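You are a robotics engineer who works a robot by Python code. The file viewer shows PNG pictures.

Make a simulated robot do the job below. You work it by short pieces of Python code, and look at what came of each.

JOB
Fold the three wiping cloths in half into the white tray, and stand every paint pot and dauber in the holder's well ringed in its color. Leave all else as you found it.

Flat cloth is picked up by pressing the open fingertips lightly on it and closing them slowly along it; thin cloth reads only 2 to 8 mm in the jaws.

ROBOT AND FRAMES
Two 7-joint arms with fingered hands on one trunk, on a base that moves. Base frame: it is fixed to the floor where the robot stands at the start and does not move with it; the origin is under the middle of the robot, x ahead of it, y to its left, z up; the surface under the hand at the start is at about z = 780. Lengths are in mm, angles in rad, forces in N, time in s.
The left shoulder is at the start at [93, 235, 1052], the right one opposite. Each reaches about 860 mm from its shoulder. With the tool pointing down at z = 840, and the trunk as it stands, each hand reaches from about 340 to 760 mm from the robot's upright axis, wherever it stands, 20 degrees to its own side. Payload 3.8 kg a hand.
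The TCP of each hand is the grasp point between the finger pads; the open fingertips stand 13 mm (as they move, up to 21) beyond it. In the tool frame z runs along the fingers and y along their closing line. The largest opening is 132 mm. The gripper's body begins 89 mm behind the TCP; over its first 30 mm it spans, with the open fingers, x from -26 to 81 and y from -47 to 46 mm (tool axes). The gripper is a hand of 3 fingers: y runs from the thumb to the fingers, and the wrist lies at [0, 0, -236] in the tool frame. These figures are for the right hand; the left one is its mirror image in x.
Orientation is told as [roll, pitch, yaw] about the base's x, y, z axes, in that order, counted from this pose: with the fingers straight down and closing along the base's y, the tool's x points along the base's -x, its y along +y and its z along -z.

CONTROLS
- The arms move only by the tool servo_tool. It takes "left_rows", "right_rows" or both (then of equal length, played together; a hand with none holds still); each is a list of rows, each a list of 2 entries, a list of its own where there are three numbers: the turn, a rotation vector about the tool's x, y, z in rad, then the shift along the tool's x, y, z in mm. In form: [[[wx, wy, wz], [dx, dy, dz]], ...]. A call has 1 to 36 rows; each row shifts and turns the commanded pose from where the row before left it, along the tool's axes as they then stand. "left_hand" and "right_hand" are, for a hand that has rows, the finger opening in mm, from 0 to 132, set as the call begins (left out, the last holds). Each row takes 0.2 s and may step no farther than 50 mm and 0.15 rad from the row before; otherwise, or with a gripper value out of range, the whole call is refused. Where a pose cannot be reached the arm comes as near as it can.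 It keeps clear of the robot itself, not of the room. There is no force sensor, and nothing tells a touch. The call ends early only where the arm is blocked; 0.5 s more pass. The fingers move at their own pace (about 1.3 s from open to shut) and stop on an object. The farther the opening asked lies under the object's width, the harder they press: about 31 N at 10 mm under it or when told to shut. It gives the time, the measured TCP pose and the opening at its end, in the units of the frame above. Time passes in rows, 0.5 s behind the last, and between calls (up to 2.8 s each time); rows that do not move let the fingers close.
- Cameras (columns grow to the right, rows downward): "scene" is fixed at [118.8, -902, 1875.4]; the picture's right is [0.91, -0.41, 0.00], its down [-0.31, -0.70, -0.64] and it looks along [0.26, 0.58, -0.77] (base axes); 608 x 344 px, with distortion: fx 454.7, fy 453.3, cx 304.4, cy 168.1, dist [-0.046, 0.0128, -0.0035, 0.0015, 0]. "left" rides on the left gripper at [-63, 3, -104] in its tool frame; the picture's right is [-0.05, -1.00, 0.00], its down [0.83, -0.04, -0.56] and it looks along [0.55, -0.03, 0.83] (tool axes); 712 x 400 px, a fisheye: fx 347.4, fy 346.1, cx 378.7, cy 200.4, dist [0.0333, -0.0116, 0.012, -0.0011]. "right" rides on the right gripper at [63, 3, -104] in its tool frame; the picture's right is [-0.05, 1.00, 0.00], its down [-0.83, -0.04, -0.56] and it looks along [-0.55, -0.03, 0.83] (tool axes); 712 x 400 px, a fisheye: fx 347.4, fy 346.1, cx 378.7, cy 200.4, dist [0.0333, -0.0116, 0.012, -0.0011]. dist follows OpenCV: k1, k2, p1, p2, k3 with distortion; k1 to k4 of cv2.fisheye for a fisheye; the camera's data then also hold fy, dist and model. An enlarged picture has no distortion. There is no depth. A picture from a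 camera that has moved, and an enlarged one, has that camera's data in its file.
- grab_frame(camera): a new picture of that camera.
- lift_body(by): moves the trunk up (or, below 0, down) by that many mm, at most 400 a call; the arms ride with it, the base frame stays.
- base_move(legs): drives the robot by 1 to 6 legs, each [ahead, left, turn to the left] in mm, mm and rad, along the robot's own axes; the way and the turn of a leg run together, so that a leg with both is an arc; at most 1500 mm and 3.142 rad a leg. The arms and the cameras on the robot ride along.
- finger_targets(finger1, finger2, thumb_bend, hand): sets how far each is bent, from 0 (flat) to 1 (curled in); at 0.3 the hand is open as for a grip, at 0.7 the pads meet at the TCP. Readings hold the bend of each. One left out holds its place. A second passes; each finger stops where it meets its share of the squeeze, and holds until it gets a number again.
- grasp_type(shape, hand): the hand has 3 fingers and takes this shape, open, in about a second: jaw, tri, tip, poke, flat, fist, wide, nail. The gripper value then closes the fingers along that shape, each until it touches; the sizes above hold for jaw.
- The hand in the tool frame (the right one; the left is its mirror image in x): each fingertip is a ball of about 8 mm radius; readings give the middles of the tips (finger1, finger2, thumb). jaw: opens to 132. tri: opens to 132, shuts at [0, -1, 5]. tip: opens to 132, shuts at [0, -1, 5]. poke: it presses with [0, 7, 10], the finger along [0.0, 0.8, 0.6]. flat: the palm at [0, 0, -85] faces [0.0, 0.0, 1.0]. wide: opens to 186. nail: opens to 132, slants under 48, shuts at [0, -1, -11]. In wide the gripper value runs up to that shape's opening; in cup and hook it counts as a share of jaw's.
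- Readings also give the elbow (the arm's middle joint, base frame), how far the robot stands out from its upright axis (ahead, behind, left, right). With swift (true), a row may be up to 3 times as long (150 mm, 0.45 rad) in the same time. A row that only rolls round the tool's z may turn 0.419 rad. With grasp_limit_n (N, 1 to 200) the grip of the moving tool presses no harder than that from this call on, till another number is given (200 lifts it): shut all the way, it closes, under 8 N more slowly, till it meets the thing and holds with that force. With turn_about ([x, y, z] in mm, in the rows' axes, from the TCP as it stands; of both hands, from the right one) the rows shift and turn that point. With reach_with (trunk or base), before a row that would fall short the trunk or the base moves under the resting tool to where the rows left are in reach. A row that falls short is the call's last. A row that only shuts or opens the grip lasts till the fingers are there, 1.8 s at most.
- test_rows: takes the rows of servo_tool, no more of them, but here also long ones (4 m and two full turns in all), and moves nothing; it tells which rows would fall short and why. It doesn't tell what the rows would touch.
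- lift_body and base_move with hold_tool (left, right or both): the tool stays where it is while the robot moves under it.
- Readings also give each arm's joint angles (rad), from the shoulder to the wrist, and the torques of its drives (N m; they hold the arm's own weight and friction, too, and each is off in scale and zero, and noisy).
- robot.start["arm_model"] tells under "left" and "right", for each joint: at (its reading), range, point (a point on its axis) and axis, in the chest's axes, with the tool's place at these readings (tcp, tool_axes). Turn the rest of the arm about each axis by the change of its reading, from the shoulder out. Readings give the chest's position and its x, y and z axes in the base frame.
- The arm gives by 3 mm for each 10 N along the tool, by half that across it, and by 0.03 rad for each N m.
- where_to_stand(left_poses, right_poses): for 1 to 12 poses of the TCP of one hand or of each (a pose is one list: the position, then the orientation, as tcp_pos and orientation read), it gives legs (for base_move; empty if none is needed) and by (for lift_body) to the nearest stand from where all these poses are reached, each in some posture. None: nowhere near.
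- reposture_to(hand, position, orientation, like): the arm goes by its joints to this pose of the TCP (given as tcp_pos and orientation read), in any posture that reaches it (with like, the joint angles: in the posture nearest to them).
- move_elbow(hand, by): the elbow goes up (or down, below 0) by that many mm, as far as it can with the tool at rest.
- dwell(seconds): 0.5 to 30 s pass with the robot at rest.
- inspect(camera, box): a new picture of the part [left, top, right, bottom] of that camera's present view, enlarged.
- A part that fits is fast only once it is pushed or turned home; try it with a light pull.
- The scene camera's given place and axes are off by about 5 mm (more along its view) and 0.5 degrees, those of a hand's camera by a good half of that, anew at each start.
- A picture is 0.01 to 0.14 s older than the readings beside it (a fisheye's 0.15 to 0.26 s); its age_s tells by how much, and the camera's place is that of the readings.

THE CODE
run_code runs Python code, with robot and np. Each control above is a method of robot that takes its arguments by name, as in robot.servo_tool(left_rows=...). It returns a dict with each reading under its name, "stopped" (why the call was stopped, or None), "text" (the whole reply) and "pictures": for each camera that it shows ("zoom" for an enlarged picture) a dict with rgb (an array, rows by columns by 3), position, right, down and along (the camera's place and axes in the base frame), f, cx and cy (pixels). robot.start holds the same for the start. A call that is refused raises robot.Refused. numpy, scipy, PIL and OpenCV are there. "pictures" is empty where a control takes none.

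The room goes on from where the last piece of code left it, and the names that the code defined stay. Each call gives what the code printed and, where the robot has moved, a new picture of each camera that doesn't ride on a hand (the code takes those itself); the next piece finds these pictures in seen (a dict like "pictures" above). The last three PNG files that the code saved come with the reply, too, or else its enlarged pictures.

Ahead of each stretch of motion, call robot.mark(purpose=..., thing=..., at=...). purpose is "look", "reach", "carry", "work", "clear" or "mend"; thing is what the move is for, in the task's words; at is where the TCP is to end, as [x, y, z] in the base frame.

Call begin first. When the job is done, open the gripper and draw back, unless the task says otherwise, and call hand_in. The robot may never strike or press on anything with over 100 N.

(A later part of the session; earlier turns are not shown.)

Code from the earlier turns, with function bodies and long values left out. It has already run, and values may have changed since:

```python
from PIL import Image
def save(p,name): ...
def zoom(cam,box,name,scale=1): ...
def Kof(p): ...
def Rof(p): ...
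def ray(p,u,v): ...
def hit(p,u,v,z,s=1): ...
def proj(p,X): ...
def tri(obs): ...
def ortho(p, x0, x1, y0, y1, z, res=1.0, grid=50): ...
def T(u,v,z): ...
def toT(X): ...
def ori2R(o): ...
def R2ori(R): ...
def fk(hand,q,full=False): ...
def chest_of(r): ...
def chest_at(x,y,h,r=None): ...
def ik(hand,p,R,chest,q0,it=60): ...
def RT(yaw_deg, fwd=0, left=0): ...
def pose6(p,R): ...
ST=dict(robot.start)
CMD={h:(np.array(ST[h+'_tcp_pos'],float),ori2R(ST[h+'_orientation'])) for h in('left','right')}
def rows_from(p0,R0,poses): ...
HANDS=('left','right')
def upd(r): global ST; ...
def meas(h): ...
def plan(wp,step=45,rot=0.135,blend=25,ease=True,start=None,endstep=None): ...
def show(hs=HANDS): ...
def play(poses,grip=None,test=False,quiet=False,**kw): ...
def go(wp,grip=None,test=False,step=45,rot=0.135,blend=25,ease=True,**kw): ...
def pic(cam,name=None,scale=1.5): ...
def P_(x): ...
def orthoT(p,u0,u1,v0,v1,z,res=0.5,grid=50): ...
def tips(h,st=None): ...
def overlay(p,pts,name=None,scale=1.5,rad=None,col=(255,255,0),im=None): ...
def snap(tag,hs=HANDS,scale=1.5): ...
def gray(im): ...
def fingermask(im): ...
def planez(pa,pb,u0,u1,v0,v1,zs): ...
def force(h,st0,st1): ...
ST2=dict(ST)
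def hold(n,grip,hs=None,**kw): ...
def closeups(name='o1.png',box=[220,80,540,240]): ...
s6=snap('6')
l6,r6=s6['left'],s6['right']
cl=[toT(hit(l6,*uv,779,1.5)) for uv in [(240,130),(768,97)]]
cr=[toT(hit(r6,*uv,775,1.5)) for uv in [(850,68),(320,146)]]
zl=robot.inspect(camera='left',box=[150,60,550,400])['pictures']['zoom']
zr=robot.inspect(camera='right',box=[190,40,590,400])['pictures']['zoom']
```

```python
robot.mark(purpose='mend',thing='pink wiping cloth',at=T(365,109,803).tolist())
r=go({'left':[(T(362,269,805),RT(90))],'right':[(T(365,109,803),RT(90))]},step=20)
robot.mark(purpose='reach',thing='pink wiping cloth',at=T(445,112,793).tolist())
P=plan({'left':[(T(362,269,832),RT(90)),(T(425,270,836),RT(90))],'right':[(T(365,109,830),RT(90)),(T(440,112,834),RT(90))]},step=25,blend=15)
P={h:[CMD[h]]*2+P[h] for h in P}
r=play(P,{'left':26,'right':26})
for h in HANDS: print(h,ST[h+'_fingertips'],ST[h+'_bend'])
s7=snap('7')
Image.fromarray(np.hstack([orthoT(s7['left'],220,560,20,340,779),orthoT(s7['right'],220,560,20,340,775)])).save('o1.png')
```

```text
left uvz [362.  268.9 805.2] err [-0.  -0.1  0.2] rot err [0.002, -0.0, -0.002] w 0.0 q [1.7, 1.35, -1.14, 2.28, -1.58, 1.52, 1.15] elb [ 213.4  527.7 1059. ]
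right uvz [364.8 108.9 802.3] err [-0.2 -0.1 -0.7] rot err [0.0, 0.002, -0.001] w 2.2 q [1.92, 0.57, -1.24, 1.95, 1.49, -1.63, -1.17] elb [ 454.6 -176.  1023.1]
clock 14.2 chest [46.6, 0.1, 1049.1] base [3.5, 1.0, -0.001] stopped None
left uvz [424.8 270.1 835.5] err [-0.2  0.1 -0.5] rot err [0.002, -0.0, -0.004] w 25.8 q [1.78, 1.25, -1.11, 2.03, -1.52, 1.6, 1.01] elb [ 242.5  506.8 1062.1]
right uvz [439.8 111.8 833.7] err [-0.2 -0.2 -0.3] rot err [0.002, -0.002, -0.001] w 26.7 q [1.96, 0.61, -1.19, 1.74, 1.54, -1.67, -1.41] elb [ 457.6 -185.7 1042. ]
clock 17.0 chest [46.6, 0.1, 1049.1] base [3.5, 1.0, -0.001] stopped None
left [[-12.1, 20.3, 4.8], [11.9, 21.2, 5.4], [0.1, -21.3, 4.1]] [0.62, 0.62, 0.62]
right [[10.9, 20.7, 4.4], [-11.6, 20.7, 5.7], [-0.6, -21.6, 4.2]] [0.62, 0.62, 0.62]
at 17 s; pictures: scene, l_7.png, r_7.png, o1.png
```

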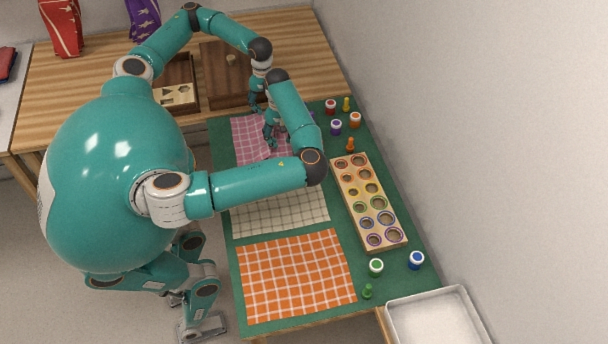

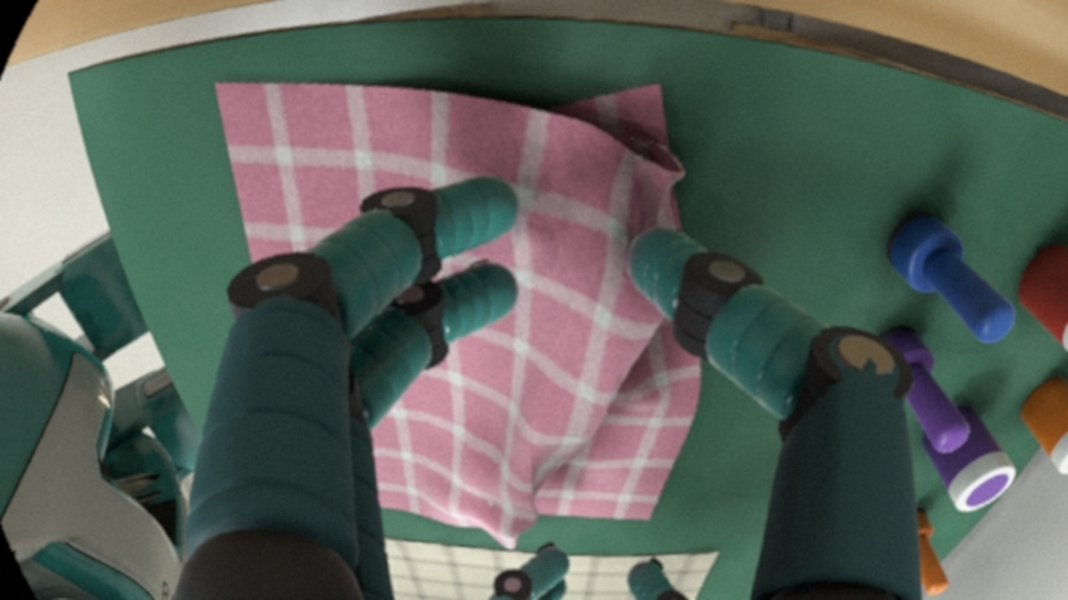

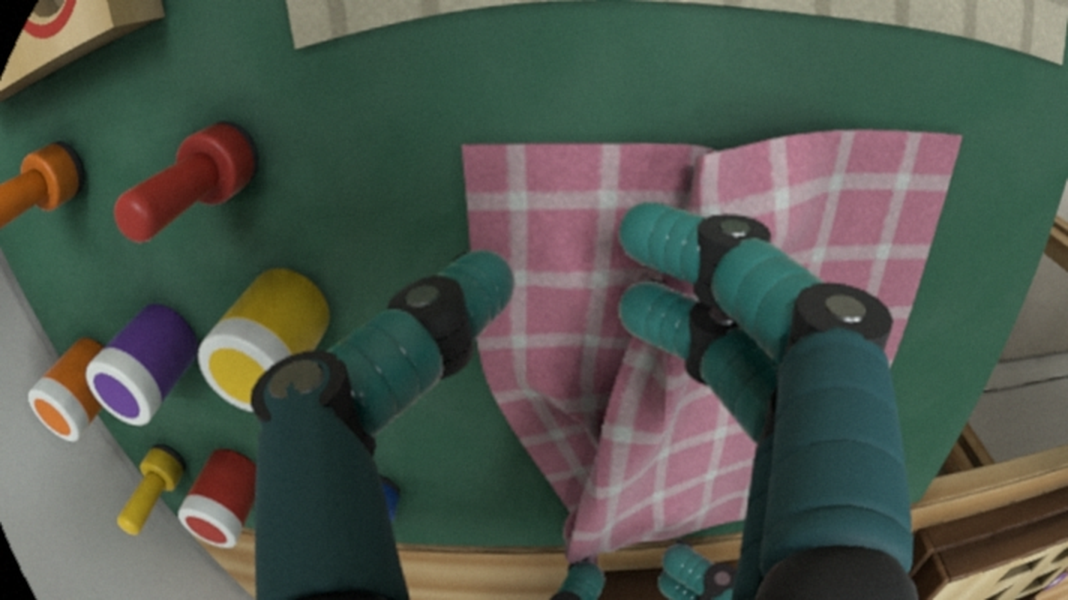

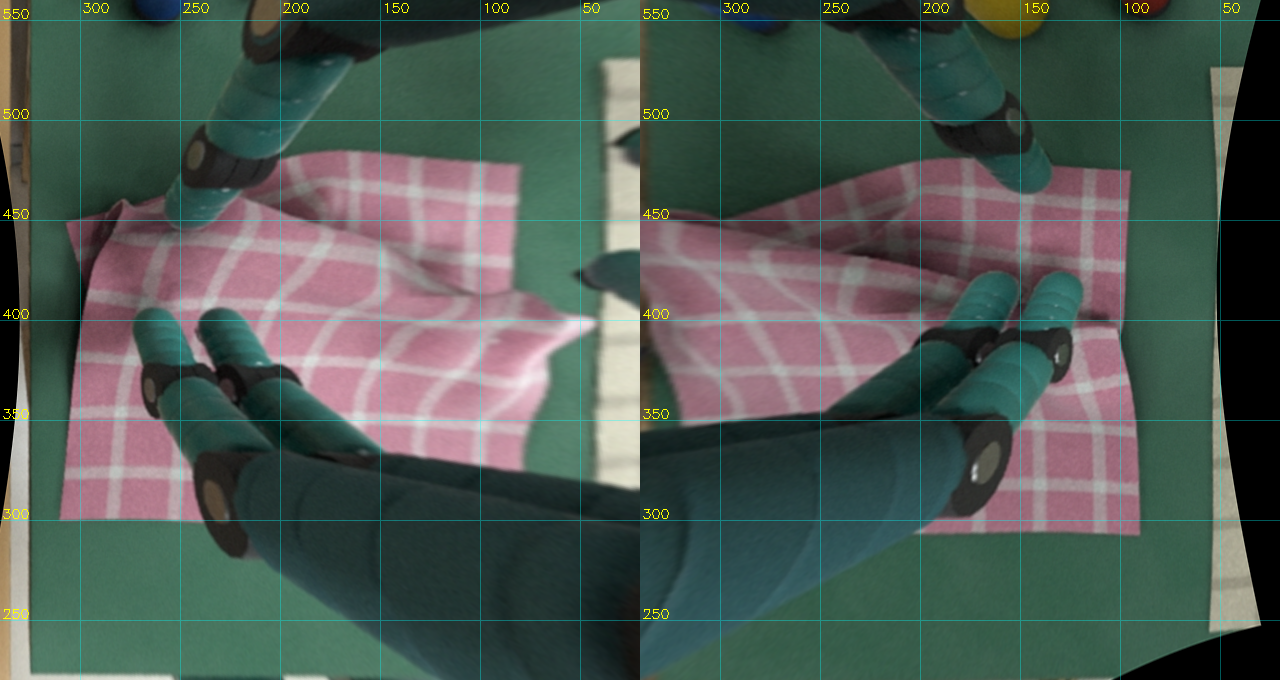

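```python
zl=robot.inspect(camera='left',box=[350,40,550,240])['pictures']['zoom']; zr=robot.inspect(camera='right',box=[330,310,470,400])['pictures']['zoom']
Image.fromarray(np.hstack([zl['rgb'],zr['rgb']])).save('o1.png')
Z5=zoom('scene',[215,85,315,165],'Z5.png',2)
```

```text
at 17 s; pictures: o1.png, Z5.png
```

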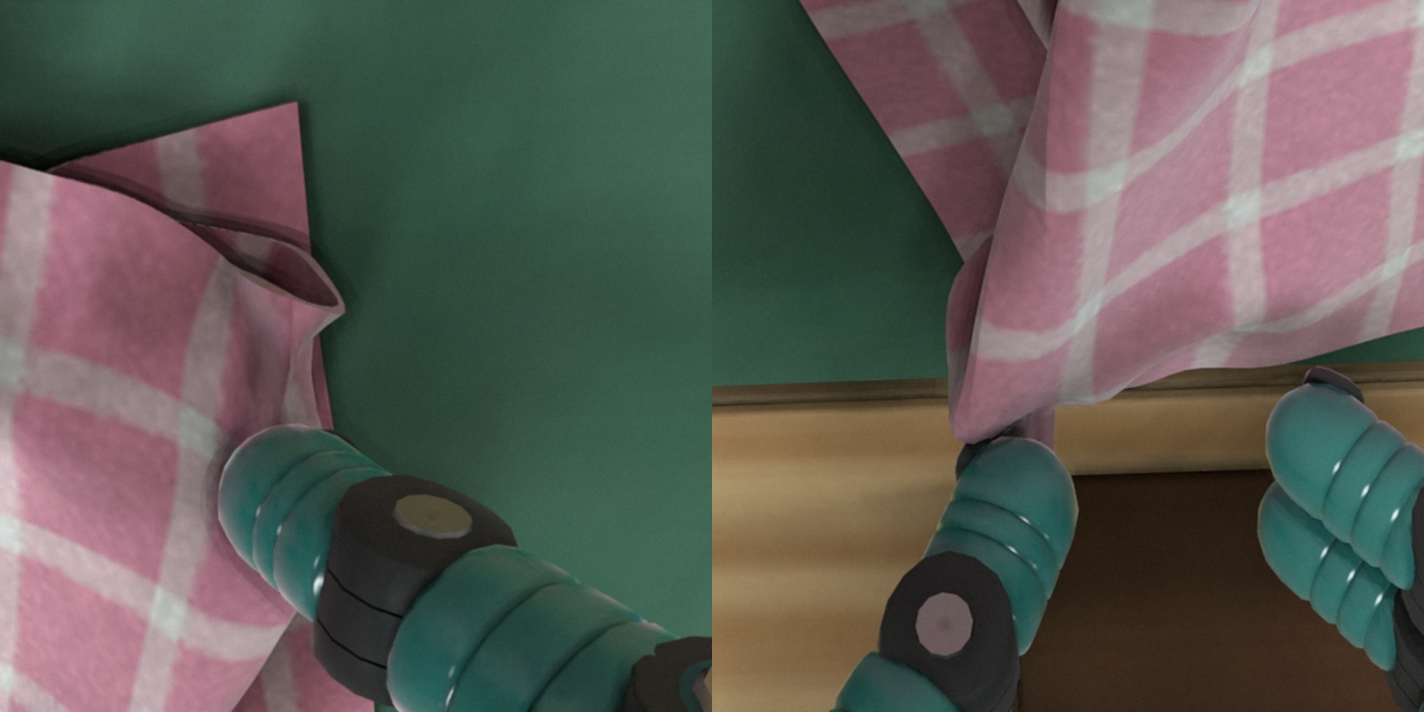

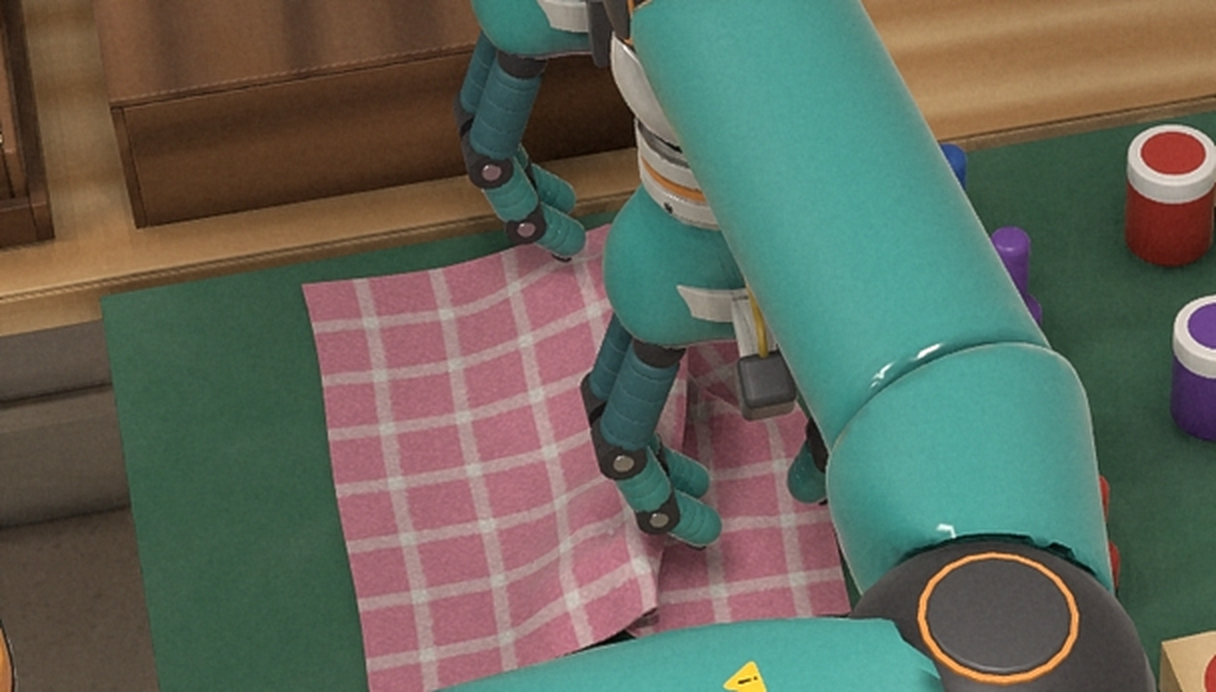

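```python
robot.mark(purpose='mend',thing='pink wiping cloth',at=T(335,270,797).tolist())
r=go({'left':[(T(340,272,826),RT(90)),(T(330,272,796.5),RT(90))]},step=22,blend=15)
s8=snap('8')
r=hold(2,{'left':76})
print(force('left',ST2,ST),ST['left_fingertips'])
r=go({'left':[(T(335,272,822),RT(90))]},step=15)
s9=snap('9')
```

```text
left uvz [330.5 272.1 797.4] err [0.5 0.1 0.9] rot err [0.004, -0.003, -0.001] w 25.9 q [1.64, 1.4, -1.13, 2.39, -1.61, 1.49, 1.2] elb [ 195.7  536.4 1059. ]
clock 18.7 chest [46.2, 0.2, 1050.5] base [3.5, 1.0, -0.001] stopped None
left uvz [330.6 271.7 796.5] err [ 0.6 -0.3  0. ] rot err [0.002, -0.002, -0.003] w 78.6 q [1.64, 1.4, -1.13, 2.39, -1.61, 1.49, 1.2] elb [ 195.7  536.4 1059. ]
clock 20.1 chest [46.3, 0.1, 1050.5] base [3.5, 1.0, -0.001] stopped None
(array([ 1.6, -1.2,  4.1]), [-2.3, 0.34, -0.93, 0.41, 0.12, 0.11, 0.04]) [[-12.1, 45.7, 5.7], [12.0, 45.7, 5.5], [0.1, -47.9, 4.2]]
left uvz [334.6 272.6 822. ] err [-0.4  0.6  0. ] rot err [0.002, -0.002, -0.003] w 77.0 q [1.68, 1.41, -1.09, 2.37, -1.53, 1.53, 1.18] elb [ 195.6  536.5 1069.9]
clock 21.4 chest [46.3, 0.1, 1050.4] base [3.5, 1.0, -0.001] stopped None
at 21 s; pictures: scene, r_8.png, l_9.png, r_9.png
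```

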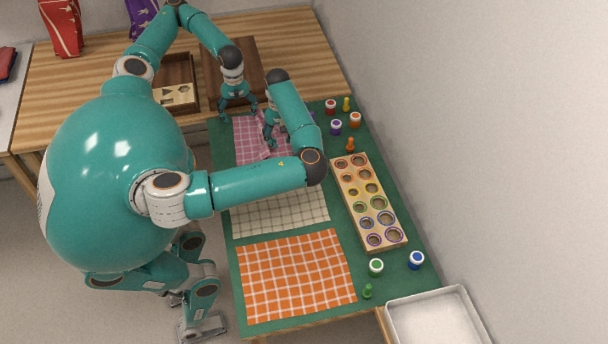

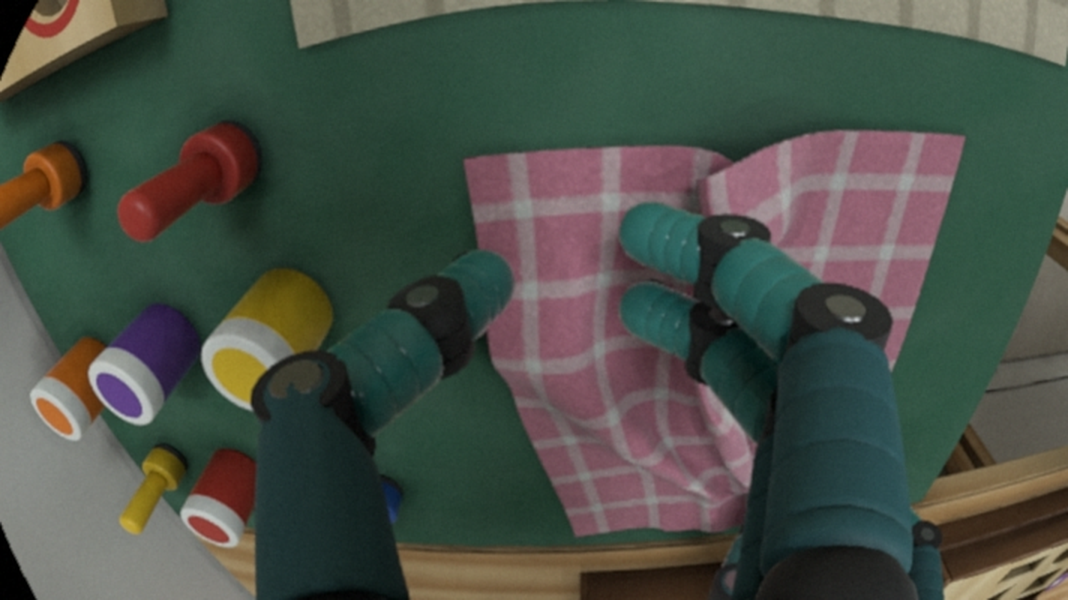

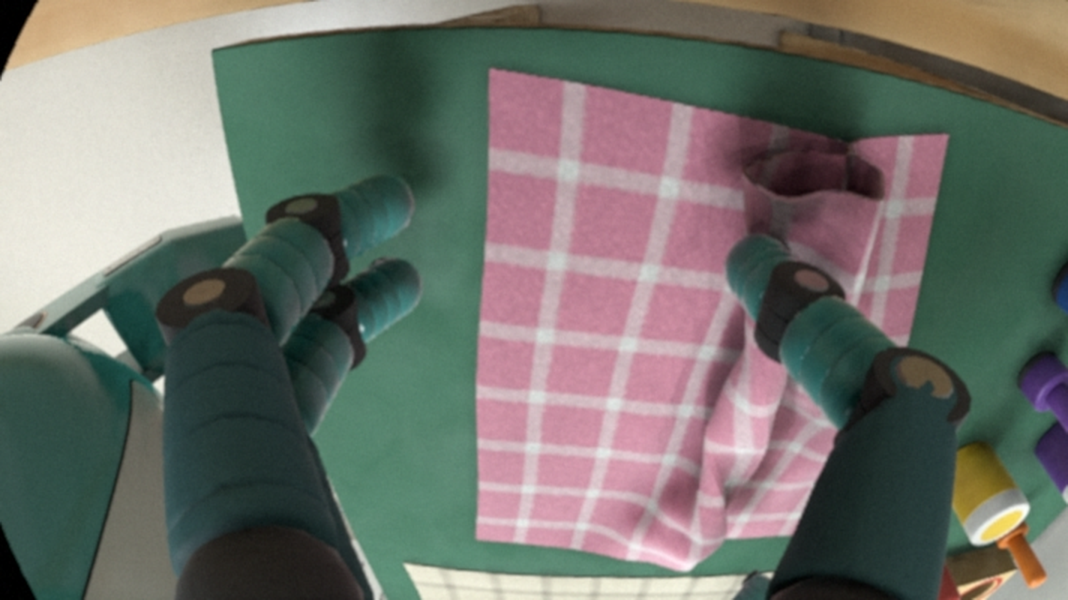

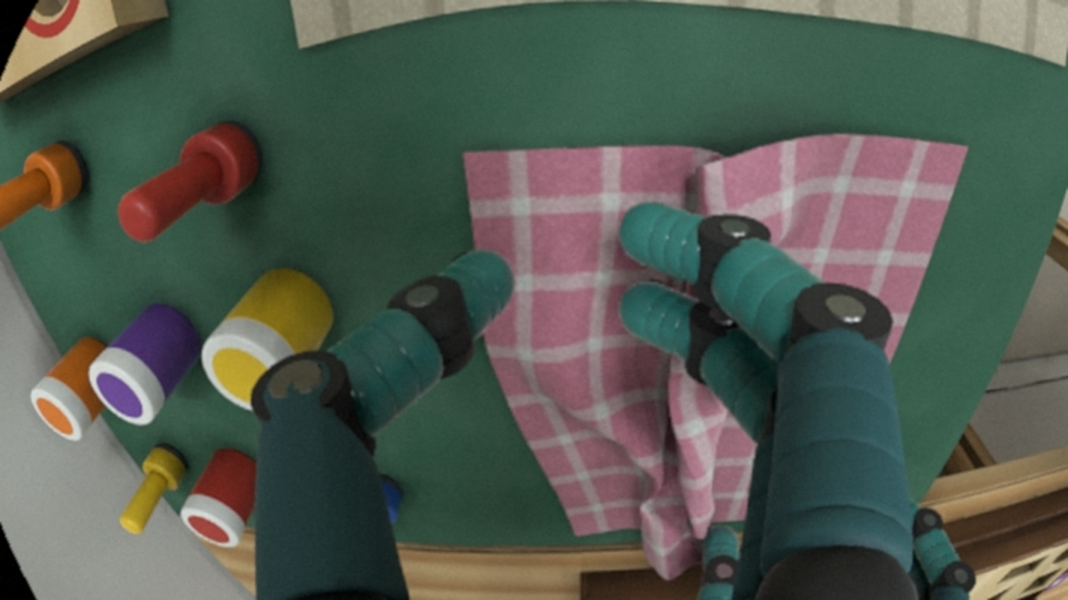

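```python
zl=robot.inspect(camera='left',box=[470,70,610,210])['pictures']['zoom']; zr=robot.inspect(camera='right',box=[410,320,510,400])['pictures']['zoom']
Image.fromarray(np.hstack([zl['rgb'],zr['rgb']])).save('o1.png')
Z5=zoom('scene',[215,85,285,135],'Z5.png',2)
```

```text
at 21 s; pictures: o1.png, Z5.png
```

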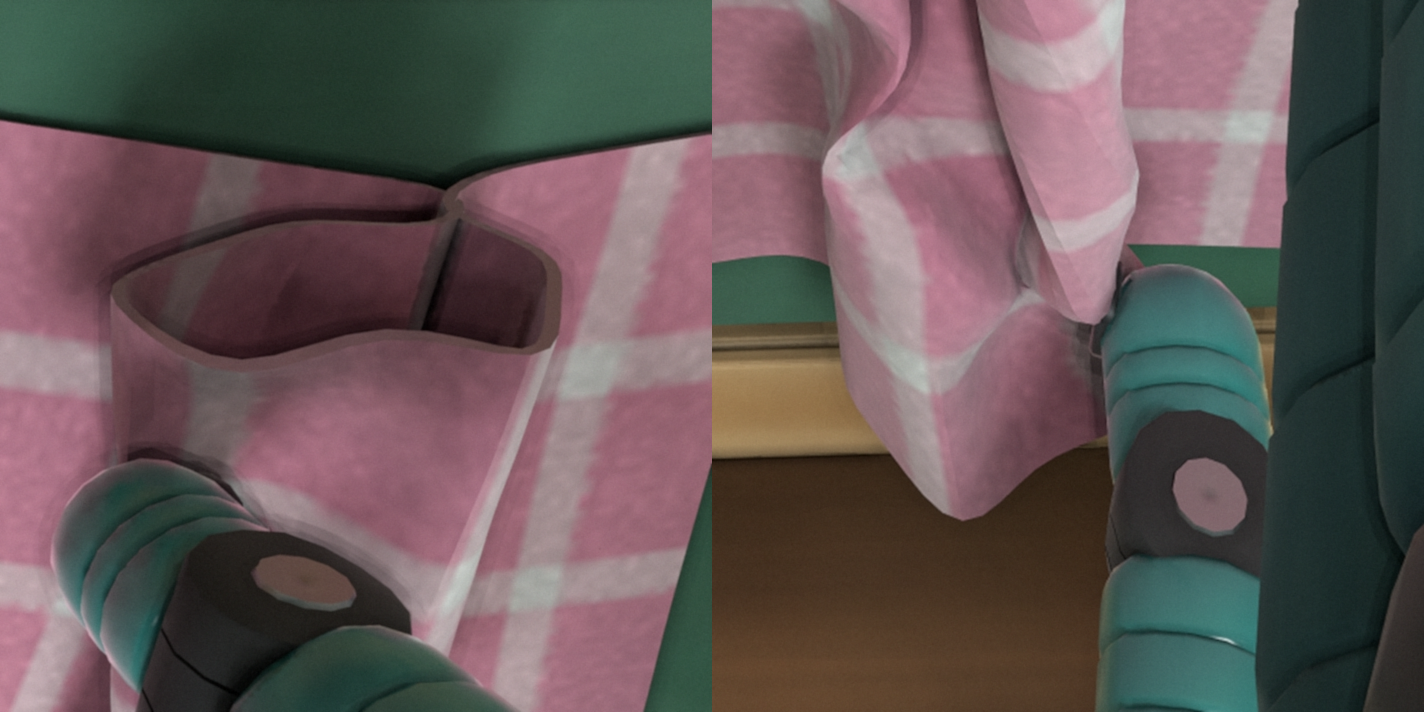

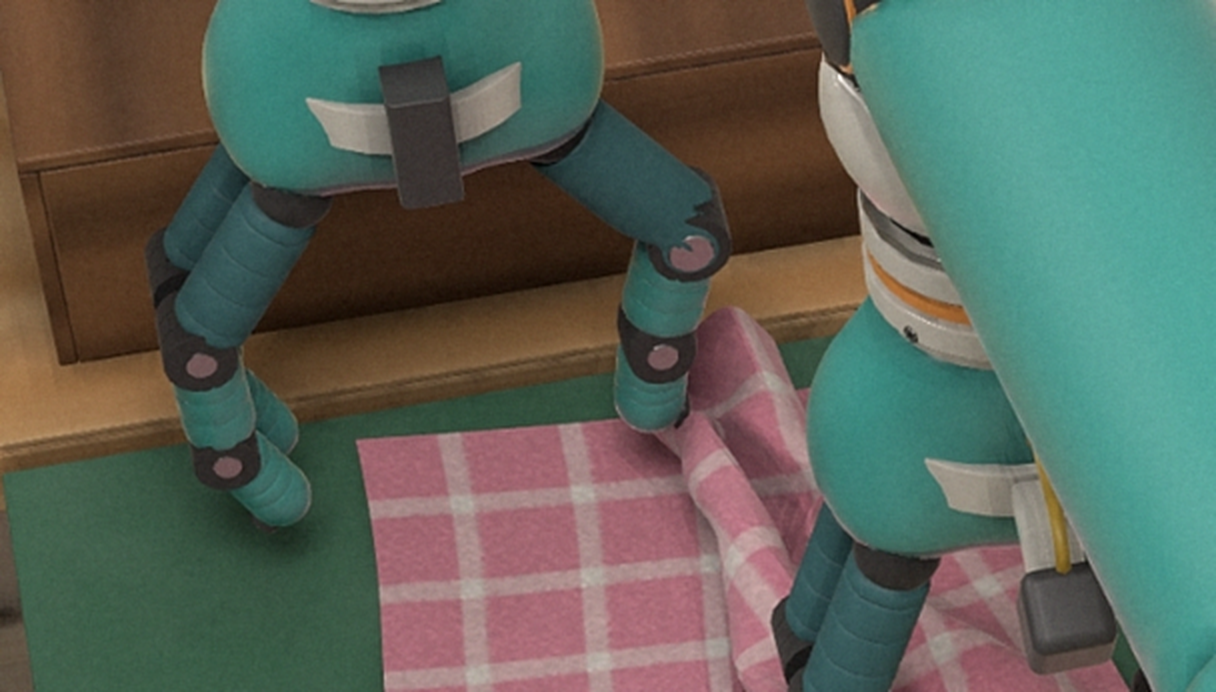

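```python
print(toT(hit(s9['right'],464,153,775,1.5)),toT(hit(s9['right'],476,250,775,1.5)),toT(hit(s9['right'],487,340,775,1.5)))
robot.mark(purpose='reach',thing='pink wiping cloth',at=T(447,122,794).tolist())
STa=dict(ST)
r=go({'right':[(T(447,122,808),RT(90,-1)),(T(447,122,793.8),RT(90,-1))]},step=[20,9],blend=5)
print(force('right',STa,ST),ST['right_fingertips'])
s10=snap('10',['right'])
r=hold(8,{'right':0},grasp_limit_n=7.5)
print(force('right',STa,ST),ST['right_fingertips'],ST['right_bend'])
s11=snap('11',['right']); closeups();
```

```text
[474.2  97.6 775. ] [475.  133.8 775. ] [476.7 174.4 775. ]
right uvz [446.8 122.2 794.4] err [-0.2  0.2  0.6] rot err [-0.001, -0.003, 0.0] w 26.7 q [1.9, 0.56, -1.23, 1.66, 1.48, -1.62, -1.46] elb [ 453.8 -177.3 1020. ]
clock 22.8 chest [46.1, 0.0, 1050.5] base [3.5, 1.0, -0.001] stopped None
(array([1.2, 0.8, 1.3]), [-1.08, 0.0, -0.45, 0.87, -0.04, 0.18, 0.12]) [[10.9, 20.7, 4.4], [-11.6, 20.7, 5.7], [-0.6, -21.6, 4.2]]
right uvz [447.2 122.3 794.2] err [0.2 0.3 0.4] rot err [-0.001, -0.003, -0.002] w 0.0 q [1.9, 0.56, -1.23, 1.66, 1.48, -1.62, -1.46] elb [ 453.8 -176.2 1019.9]
clock 24.9 chest [46.3, 0.1, 1050.4] base [3.5, 1.0, -0.001] stopped None
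(array([ 1.6, -0.2,  2.4]), [-1.0, -0.94, -1.03, 0.57, 0.1, 0.03, 0.01]) [[12.3, 2.8, 4.8], [-12.9, 14.2, 4.0], [0.0, -0.3, 3.0]] [0.72, 0.67, 0.7]
at 25 s; pictures: scene, r_10.png, r_11.png, o1.png
```

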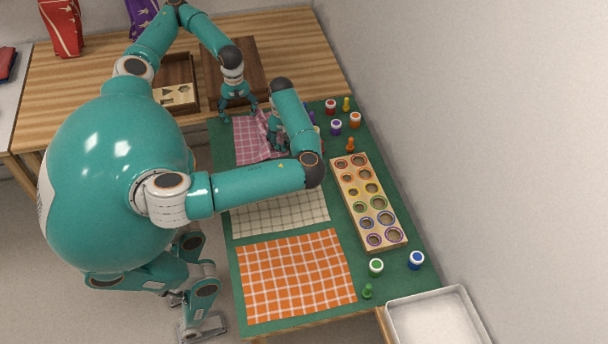

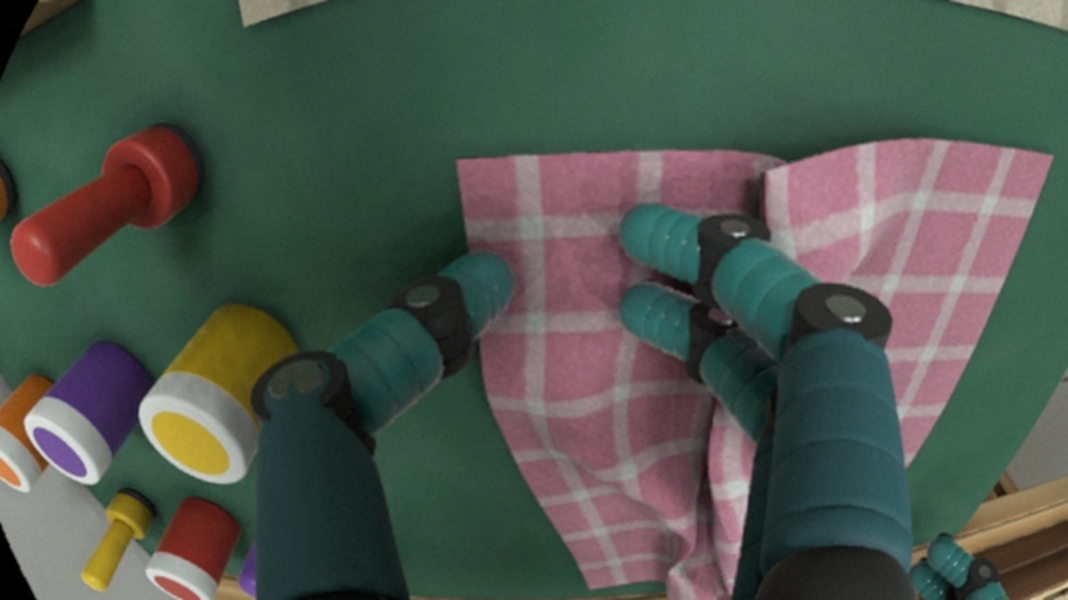

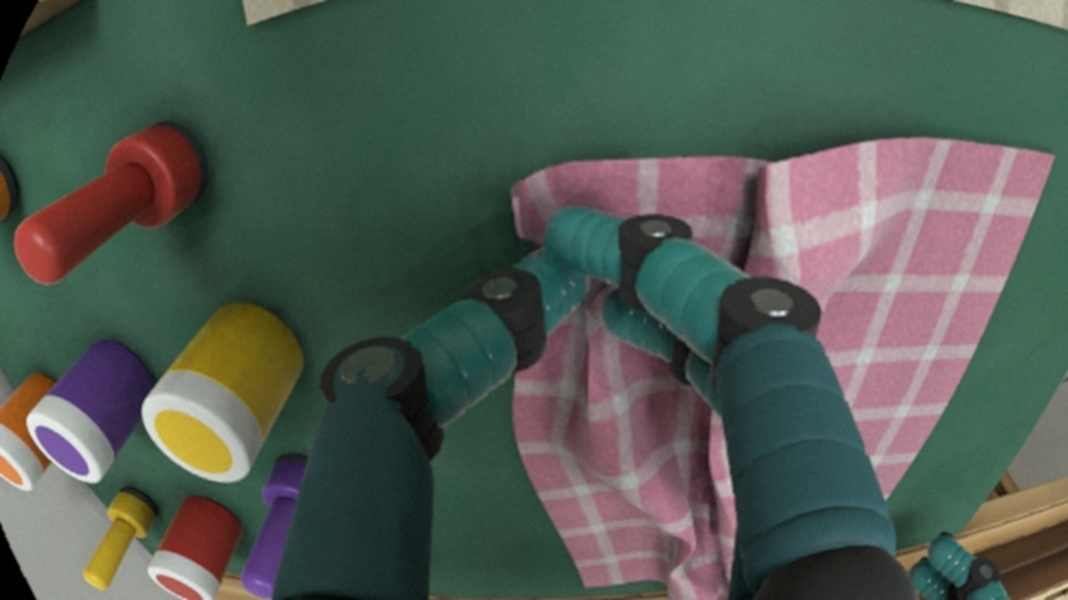

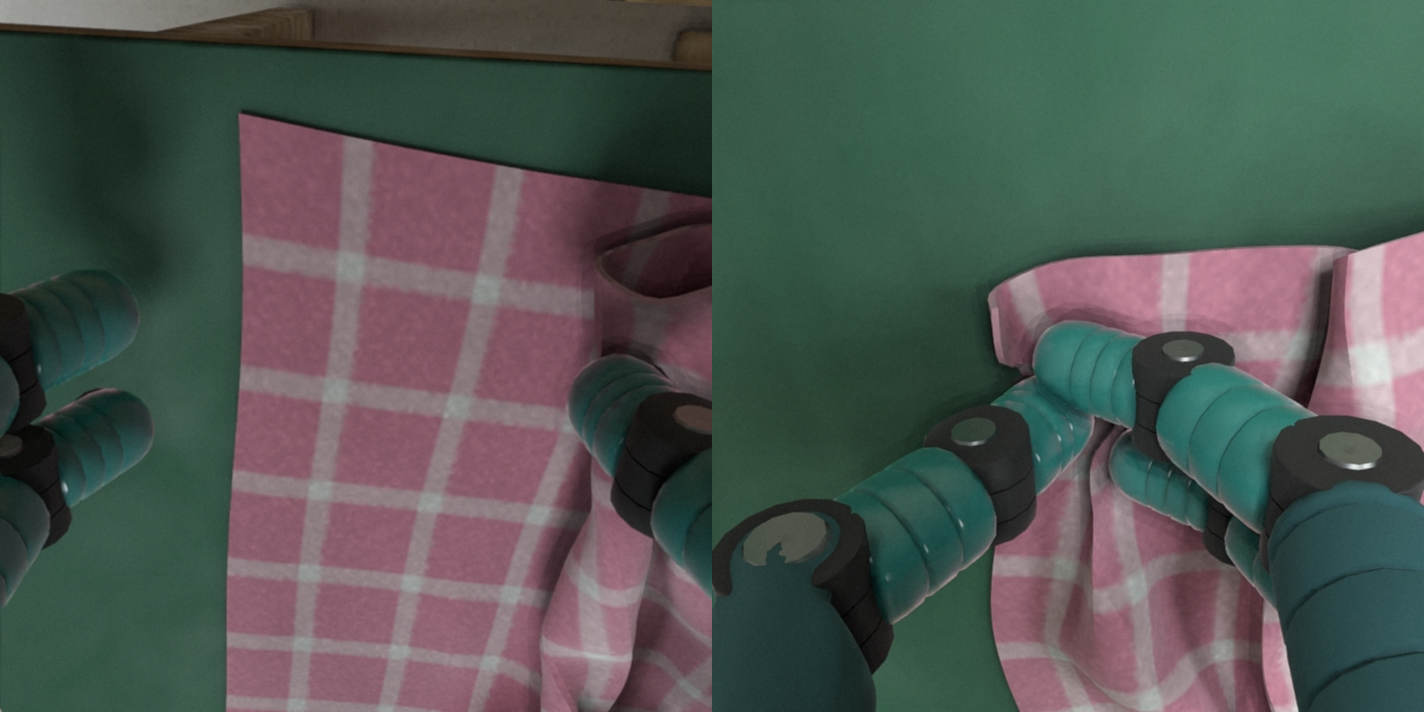

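```python
robot.mark(purpose='mend',thing='pink wiping cloth',at=T(315,290,868).tolist())
STa=dict(ST)
r=go({'left':[(T(315,290,868),RT(90))]},step=12)
print(force('left',STa,ST),force('right',STa,ST),ST['right_fingertips'])
s12=snap('12')
```

```text
left uvz [314.9 289.9 867.8] err [-0.1 -0.1 -0.2] rot err [-0.0, -0.001, -0.006] w 77.1 q [1.74, 1.54, -1.0, 2.42, -1.37, 1.57, 1.13] elb [ 162.9  547.9 1098.9]
clock 26.6 chest [46.2, 0.0, 1050.4] base [3.5, 1.0, -0.001] stopped None
(array([-2., -2.,  5.]), [-1.83, 0.04, -0.37, -1.1, 0.01, 0.56, 0.1]) (array([-0.6,  1.5,  0.4]), [-0.53, 0.77, -0.26, -0.15, -0.09, -0.31, -0.01]) [[12.3, 2.8, 4.8], [-12.1, 12.5, 4.4], [-0.1, 0.9, 2.3]]
at 27 s; pictures: scene, l_12.png, r_12.png
```

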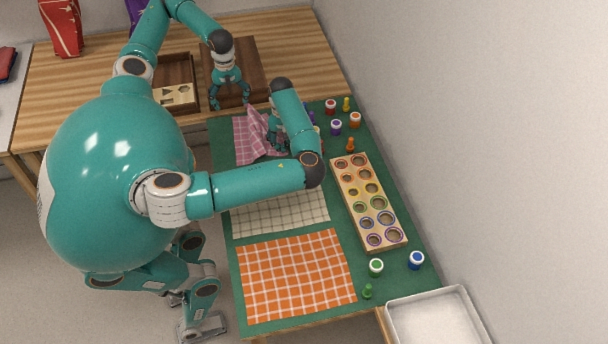

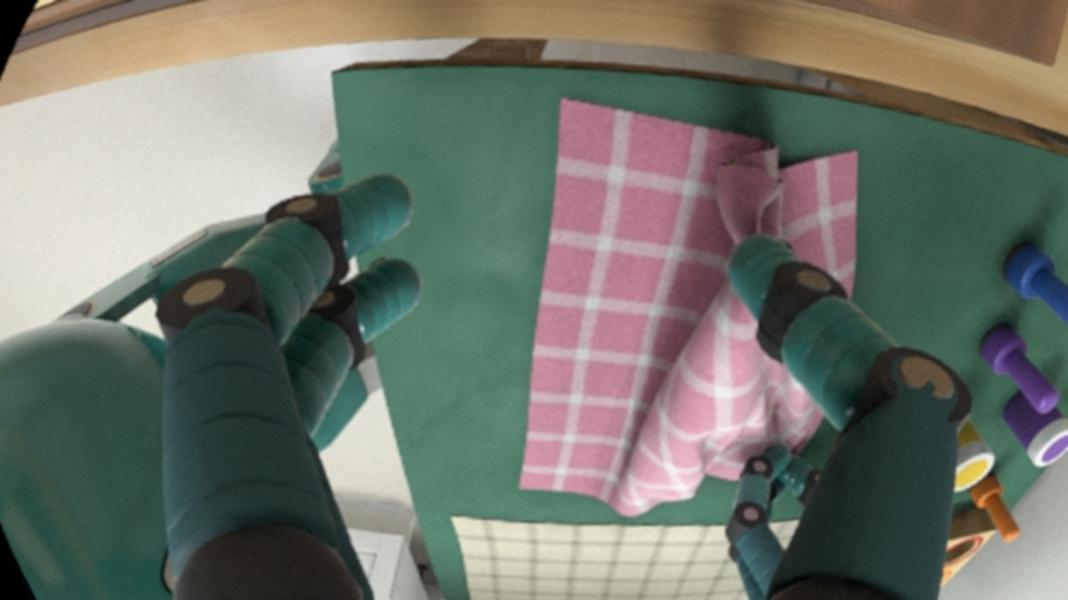

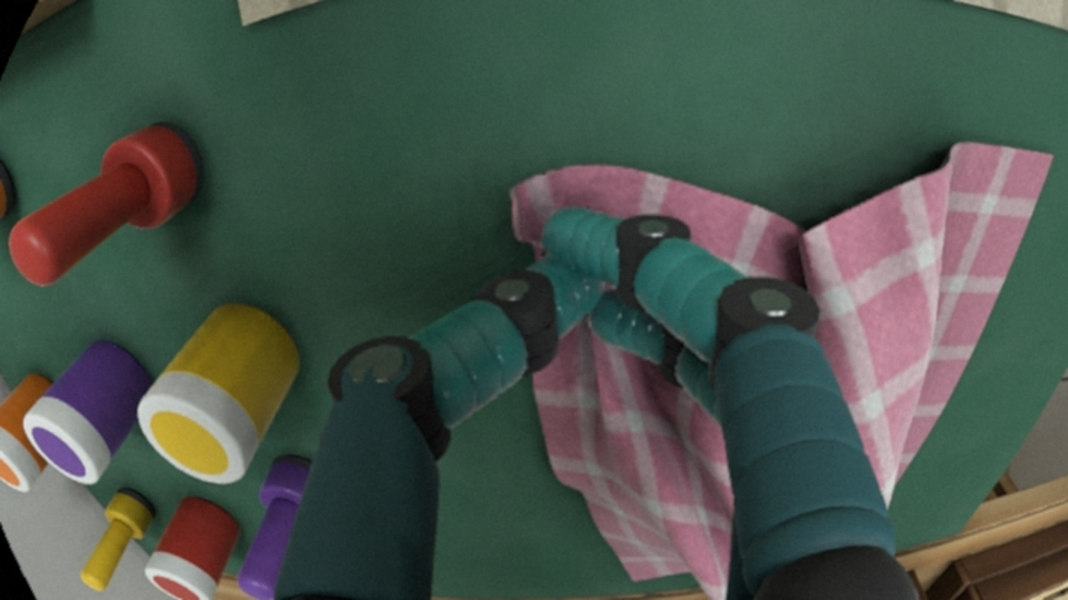

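```python
r=hold(1,{'right':0},grasp_limit_n=14)
STa=dict(ST)
r=go({'left':[(T(305,303,888),RT(90))]},step=10)
print(force('left',STa,ST),force('right',STa,ST),ST['right_fingertips'],ST['left_fingertips'])
s13=snap('13')
```

```text
right uvz [446.2 122.9 794.8] err [-0.8  0.9  1. ] rot err [0.002, -0.003, 0.0] w 0.0 q [1.9, 0.56, -1.23, 1.66, 1.48, -1.61, -1.46] elb [ 453.8 -176.2 1019.9]
clock 27.3 chest [46.2, 0.0, 1050.5] base [3.5, 1.0, -0.001] stopped None
left uvz [303.8 302.6 887.8] err [-1.2 -0.4 -0.2] rot err [0.002, -0.0, -0.004] w 76.6 q [1.75, 1.62, -0.96, 2.44, -1.29, 1.58, 1.09] elb [ 140.6  552.9 1113. ]
clock 28.8 chest [46.3, 0.1, 1050.4] base [3.5, 1.0, -0.001] stopped None
(array([-1.5,  1.5,  1.7]), [-0.1, -0.61, -0.07, -0.24, -0.02, -0.46, -0.07]) (array([ 0.5, -2.7, -2.7]), [1.66, -1.16, 1.33, -0.1, 0.2, 0.33, 0.0]) [[11.6, 1.9, 4.3], [-12.2, 10.3, 3.4], [-0.4, 5.7, 1.1]] [[-12.1, 45.7, 5.7], [12.0, 45.7, 5.5], [-0.4, -46.7, 4.1]]
at 29 s; pictures: scene, l_13.png, r_13.png
```

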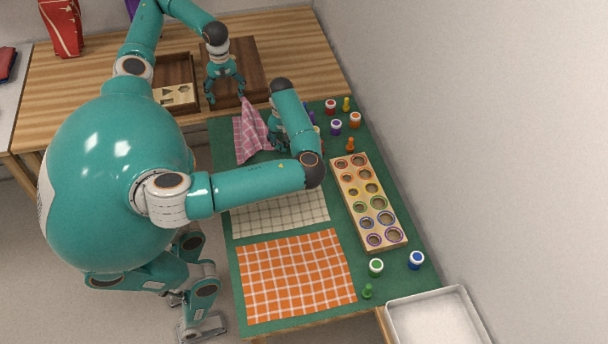

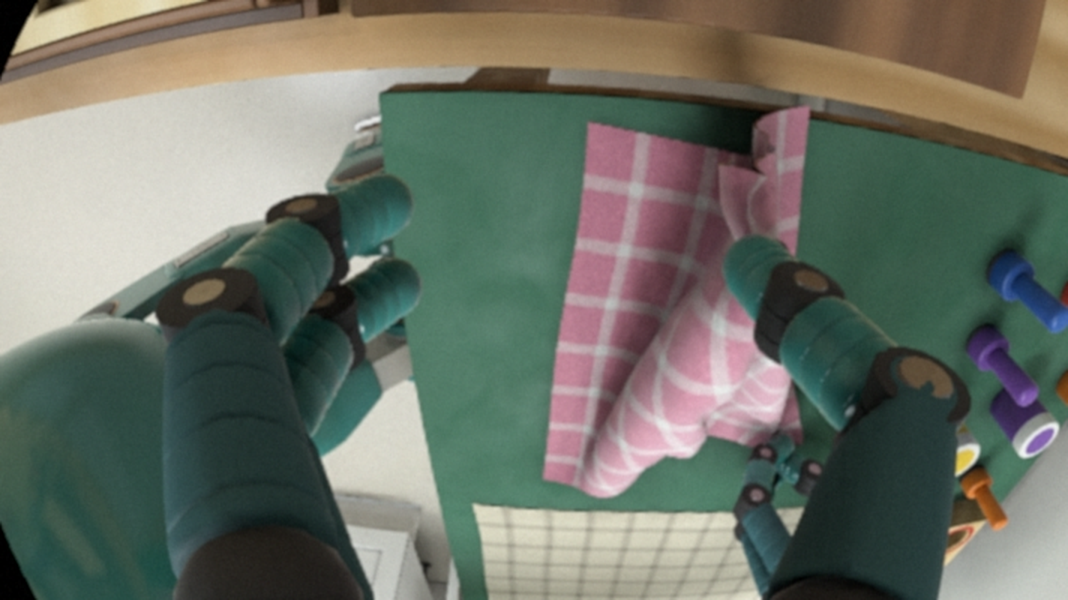

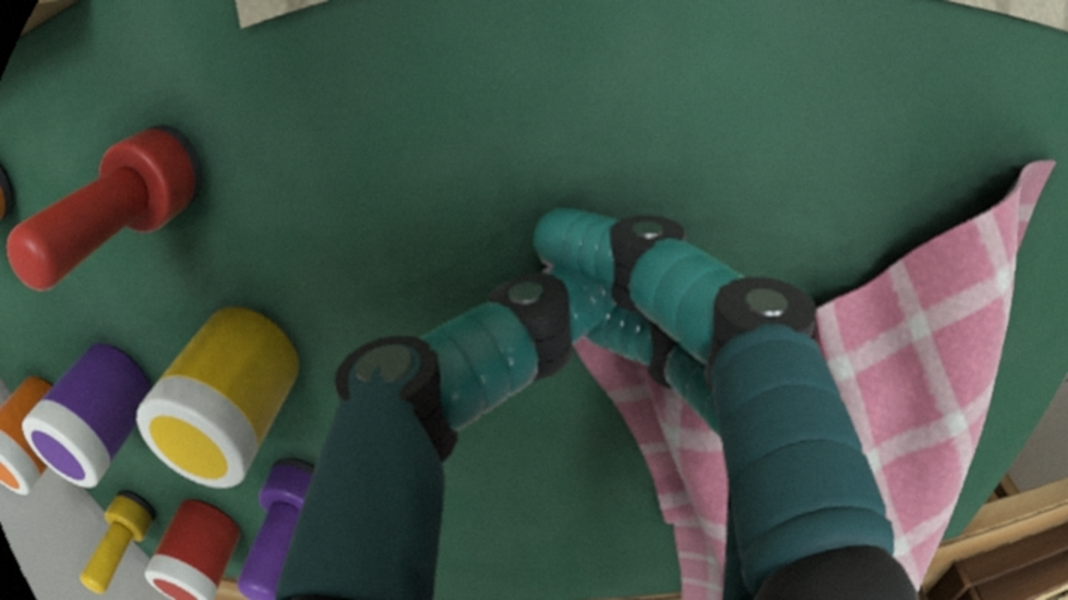

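```python
zl=robot.inspect(camera='left',box=[460,90,580,210])['pictures']['zoom']; zr=robot.inspect(camera='right',box=[400,300,712,400])['pictures']['zoom']
Image.fromarray(np.hstack([zl['rgb'],zr['rgb']])).save('o1.png')
Z5=zoom('scene',[215,78,275,118],'Z5.png',2)
Z6=zoom('scene',[205,85,325,175],'Z6.png',2)
```

```text
at 29 s; pictures: o1.png, Z5.png, Z6.png
```

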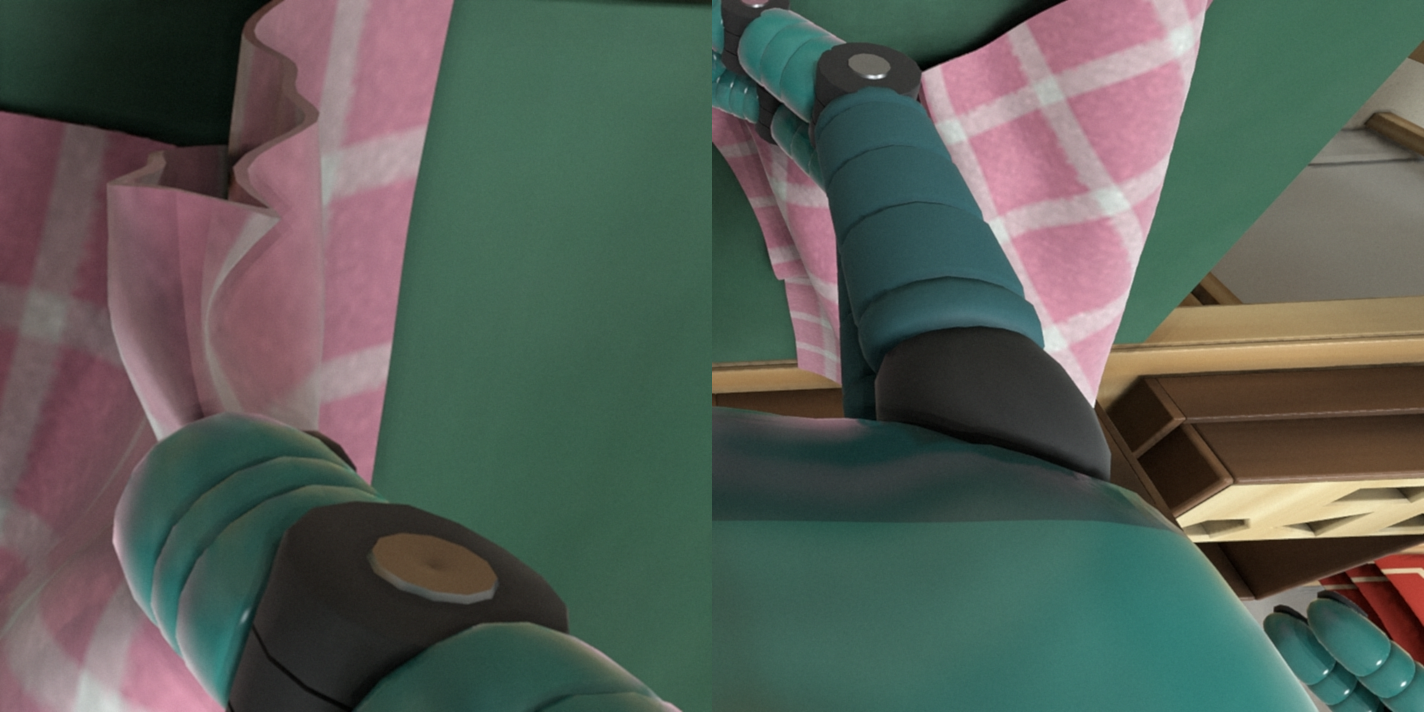

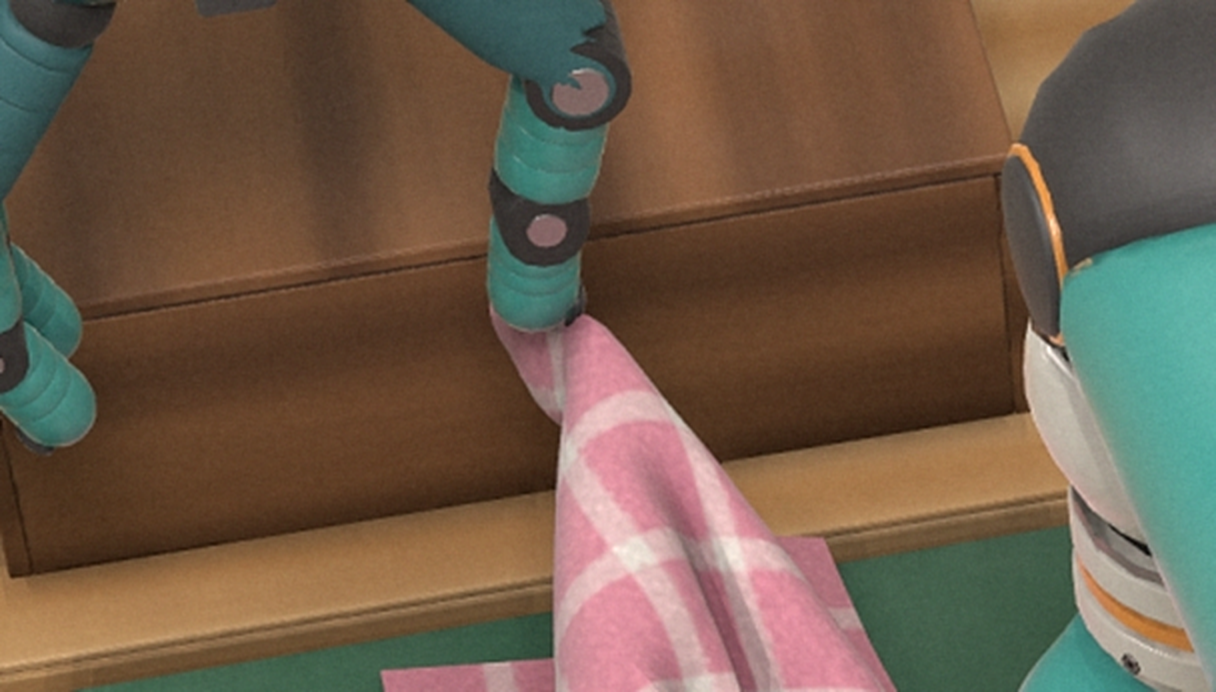

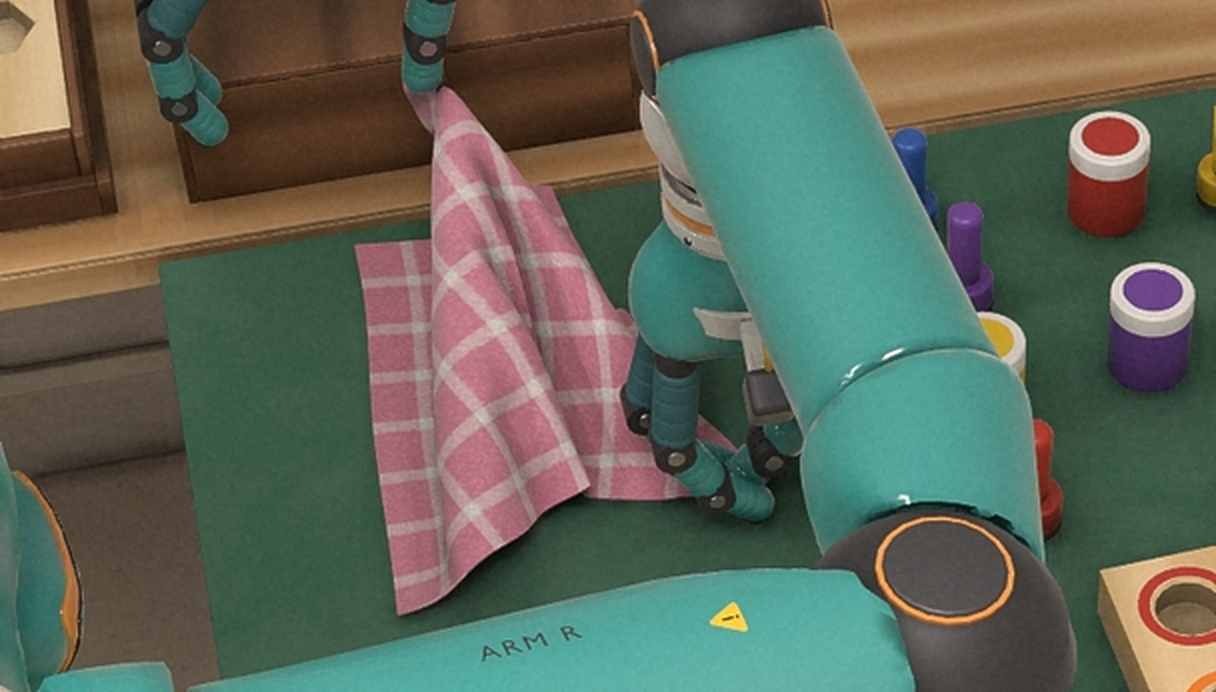

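```python
robot.mark(purpose='mend',thing='pink wiping cloth',at=T(372,185,850).tolist())
wp={'left':[(T(335,295,875),RT(90,0,-8)),(T(385,285,850),RT(90,0,-17)),(T(420,280,832),RT(90,0,-25))],
    'right':[(T(447,120,835),RT(90)),(T(410,140,860),RT(90)),(T(372,175,850),RT(90))]}
P=plan(wp,step=22,blend=20); P={h:[CMD[h]]+P[h] for h in P}
if play(P,test=True):
    r=play(P,{'right':90},grasp_limit_n=200)
    s14=snap('14'); Z6=zoom('scene',[205,85,325,175],'Z6.png',2)
```

```text
10 rows: every row is in reach
left uvz [419.1 280.5 831.7] err [-0.9  0.5 -0.3] rot err [-0.002, -0.001, -0.001] w 76.8 q [1.57, 1.48, -1.02, 1.96, -1.19, 1.24, 0.62] elb [ 172.   547.5 1060.9]
right uvz [371.5 174.6 849.8] err [-0.5 -0.4 -0.2] rot err [-0.005, 0.001, 0.0] w 91.8 q [2.05, 0.4, -1.19, 1.69, 1.57, -1.69, -1.23] elb [ 442.9 -112.2 1052.1]
clock 32.4 chest [46.4, 0.0, 1049.0] base [3.5, 1.0, -0.001] stopped None
at 33 s; pictures: scene, l_14.png, r_14.png, Z6.png
```

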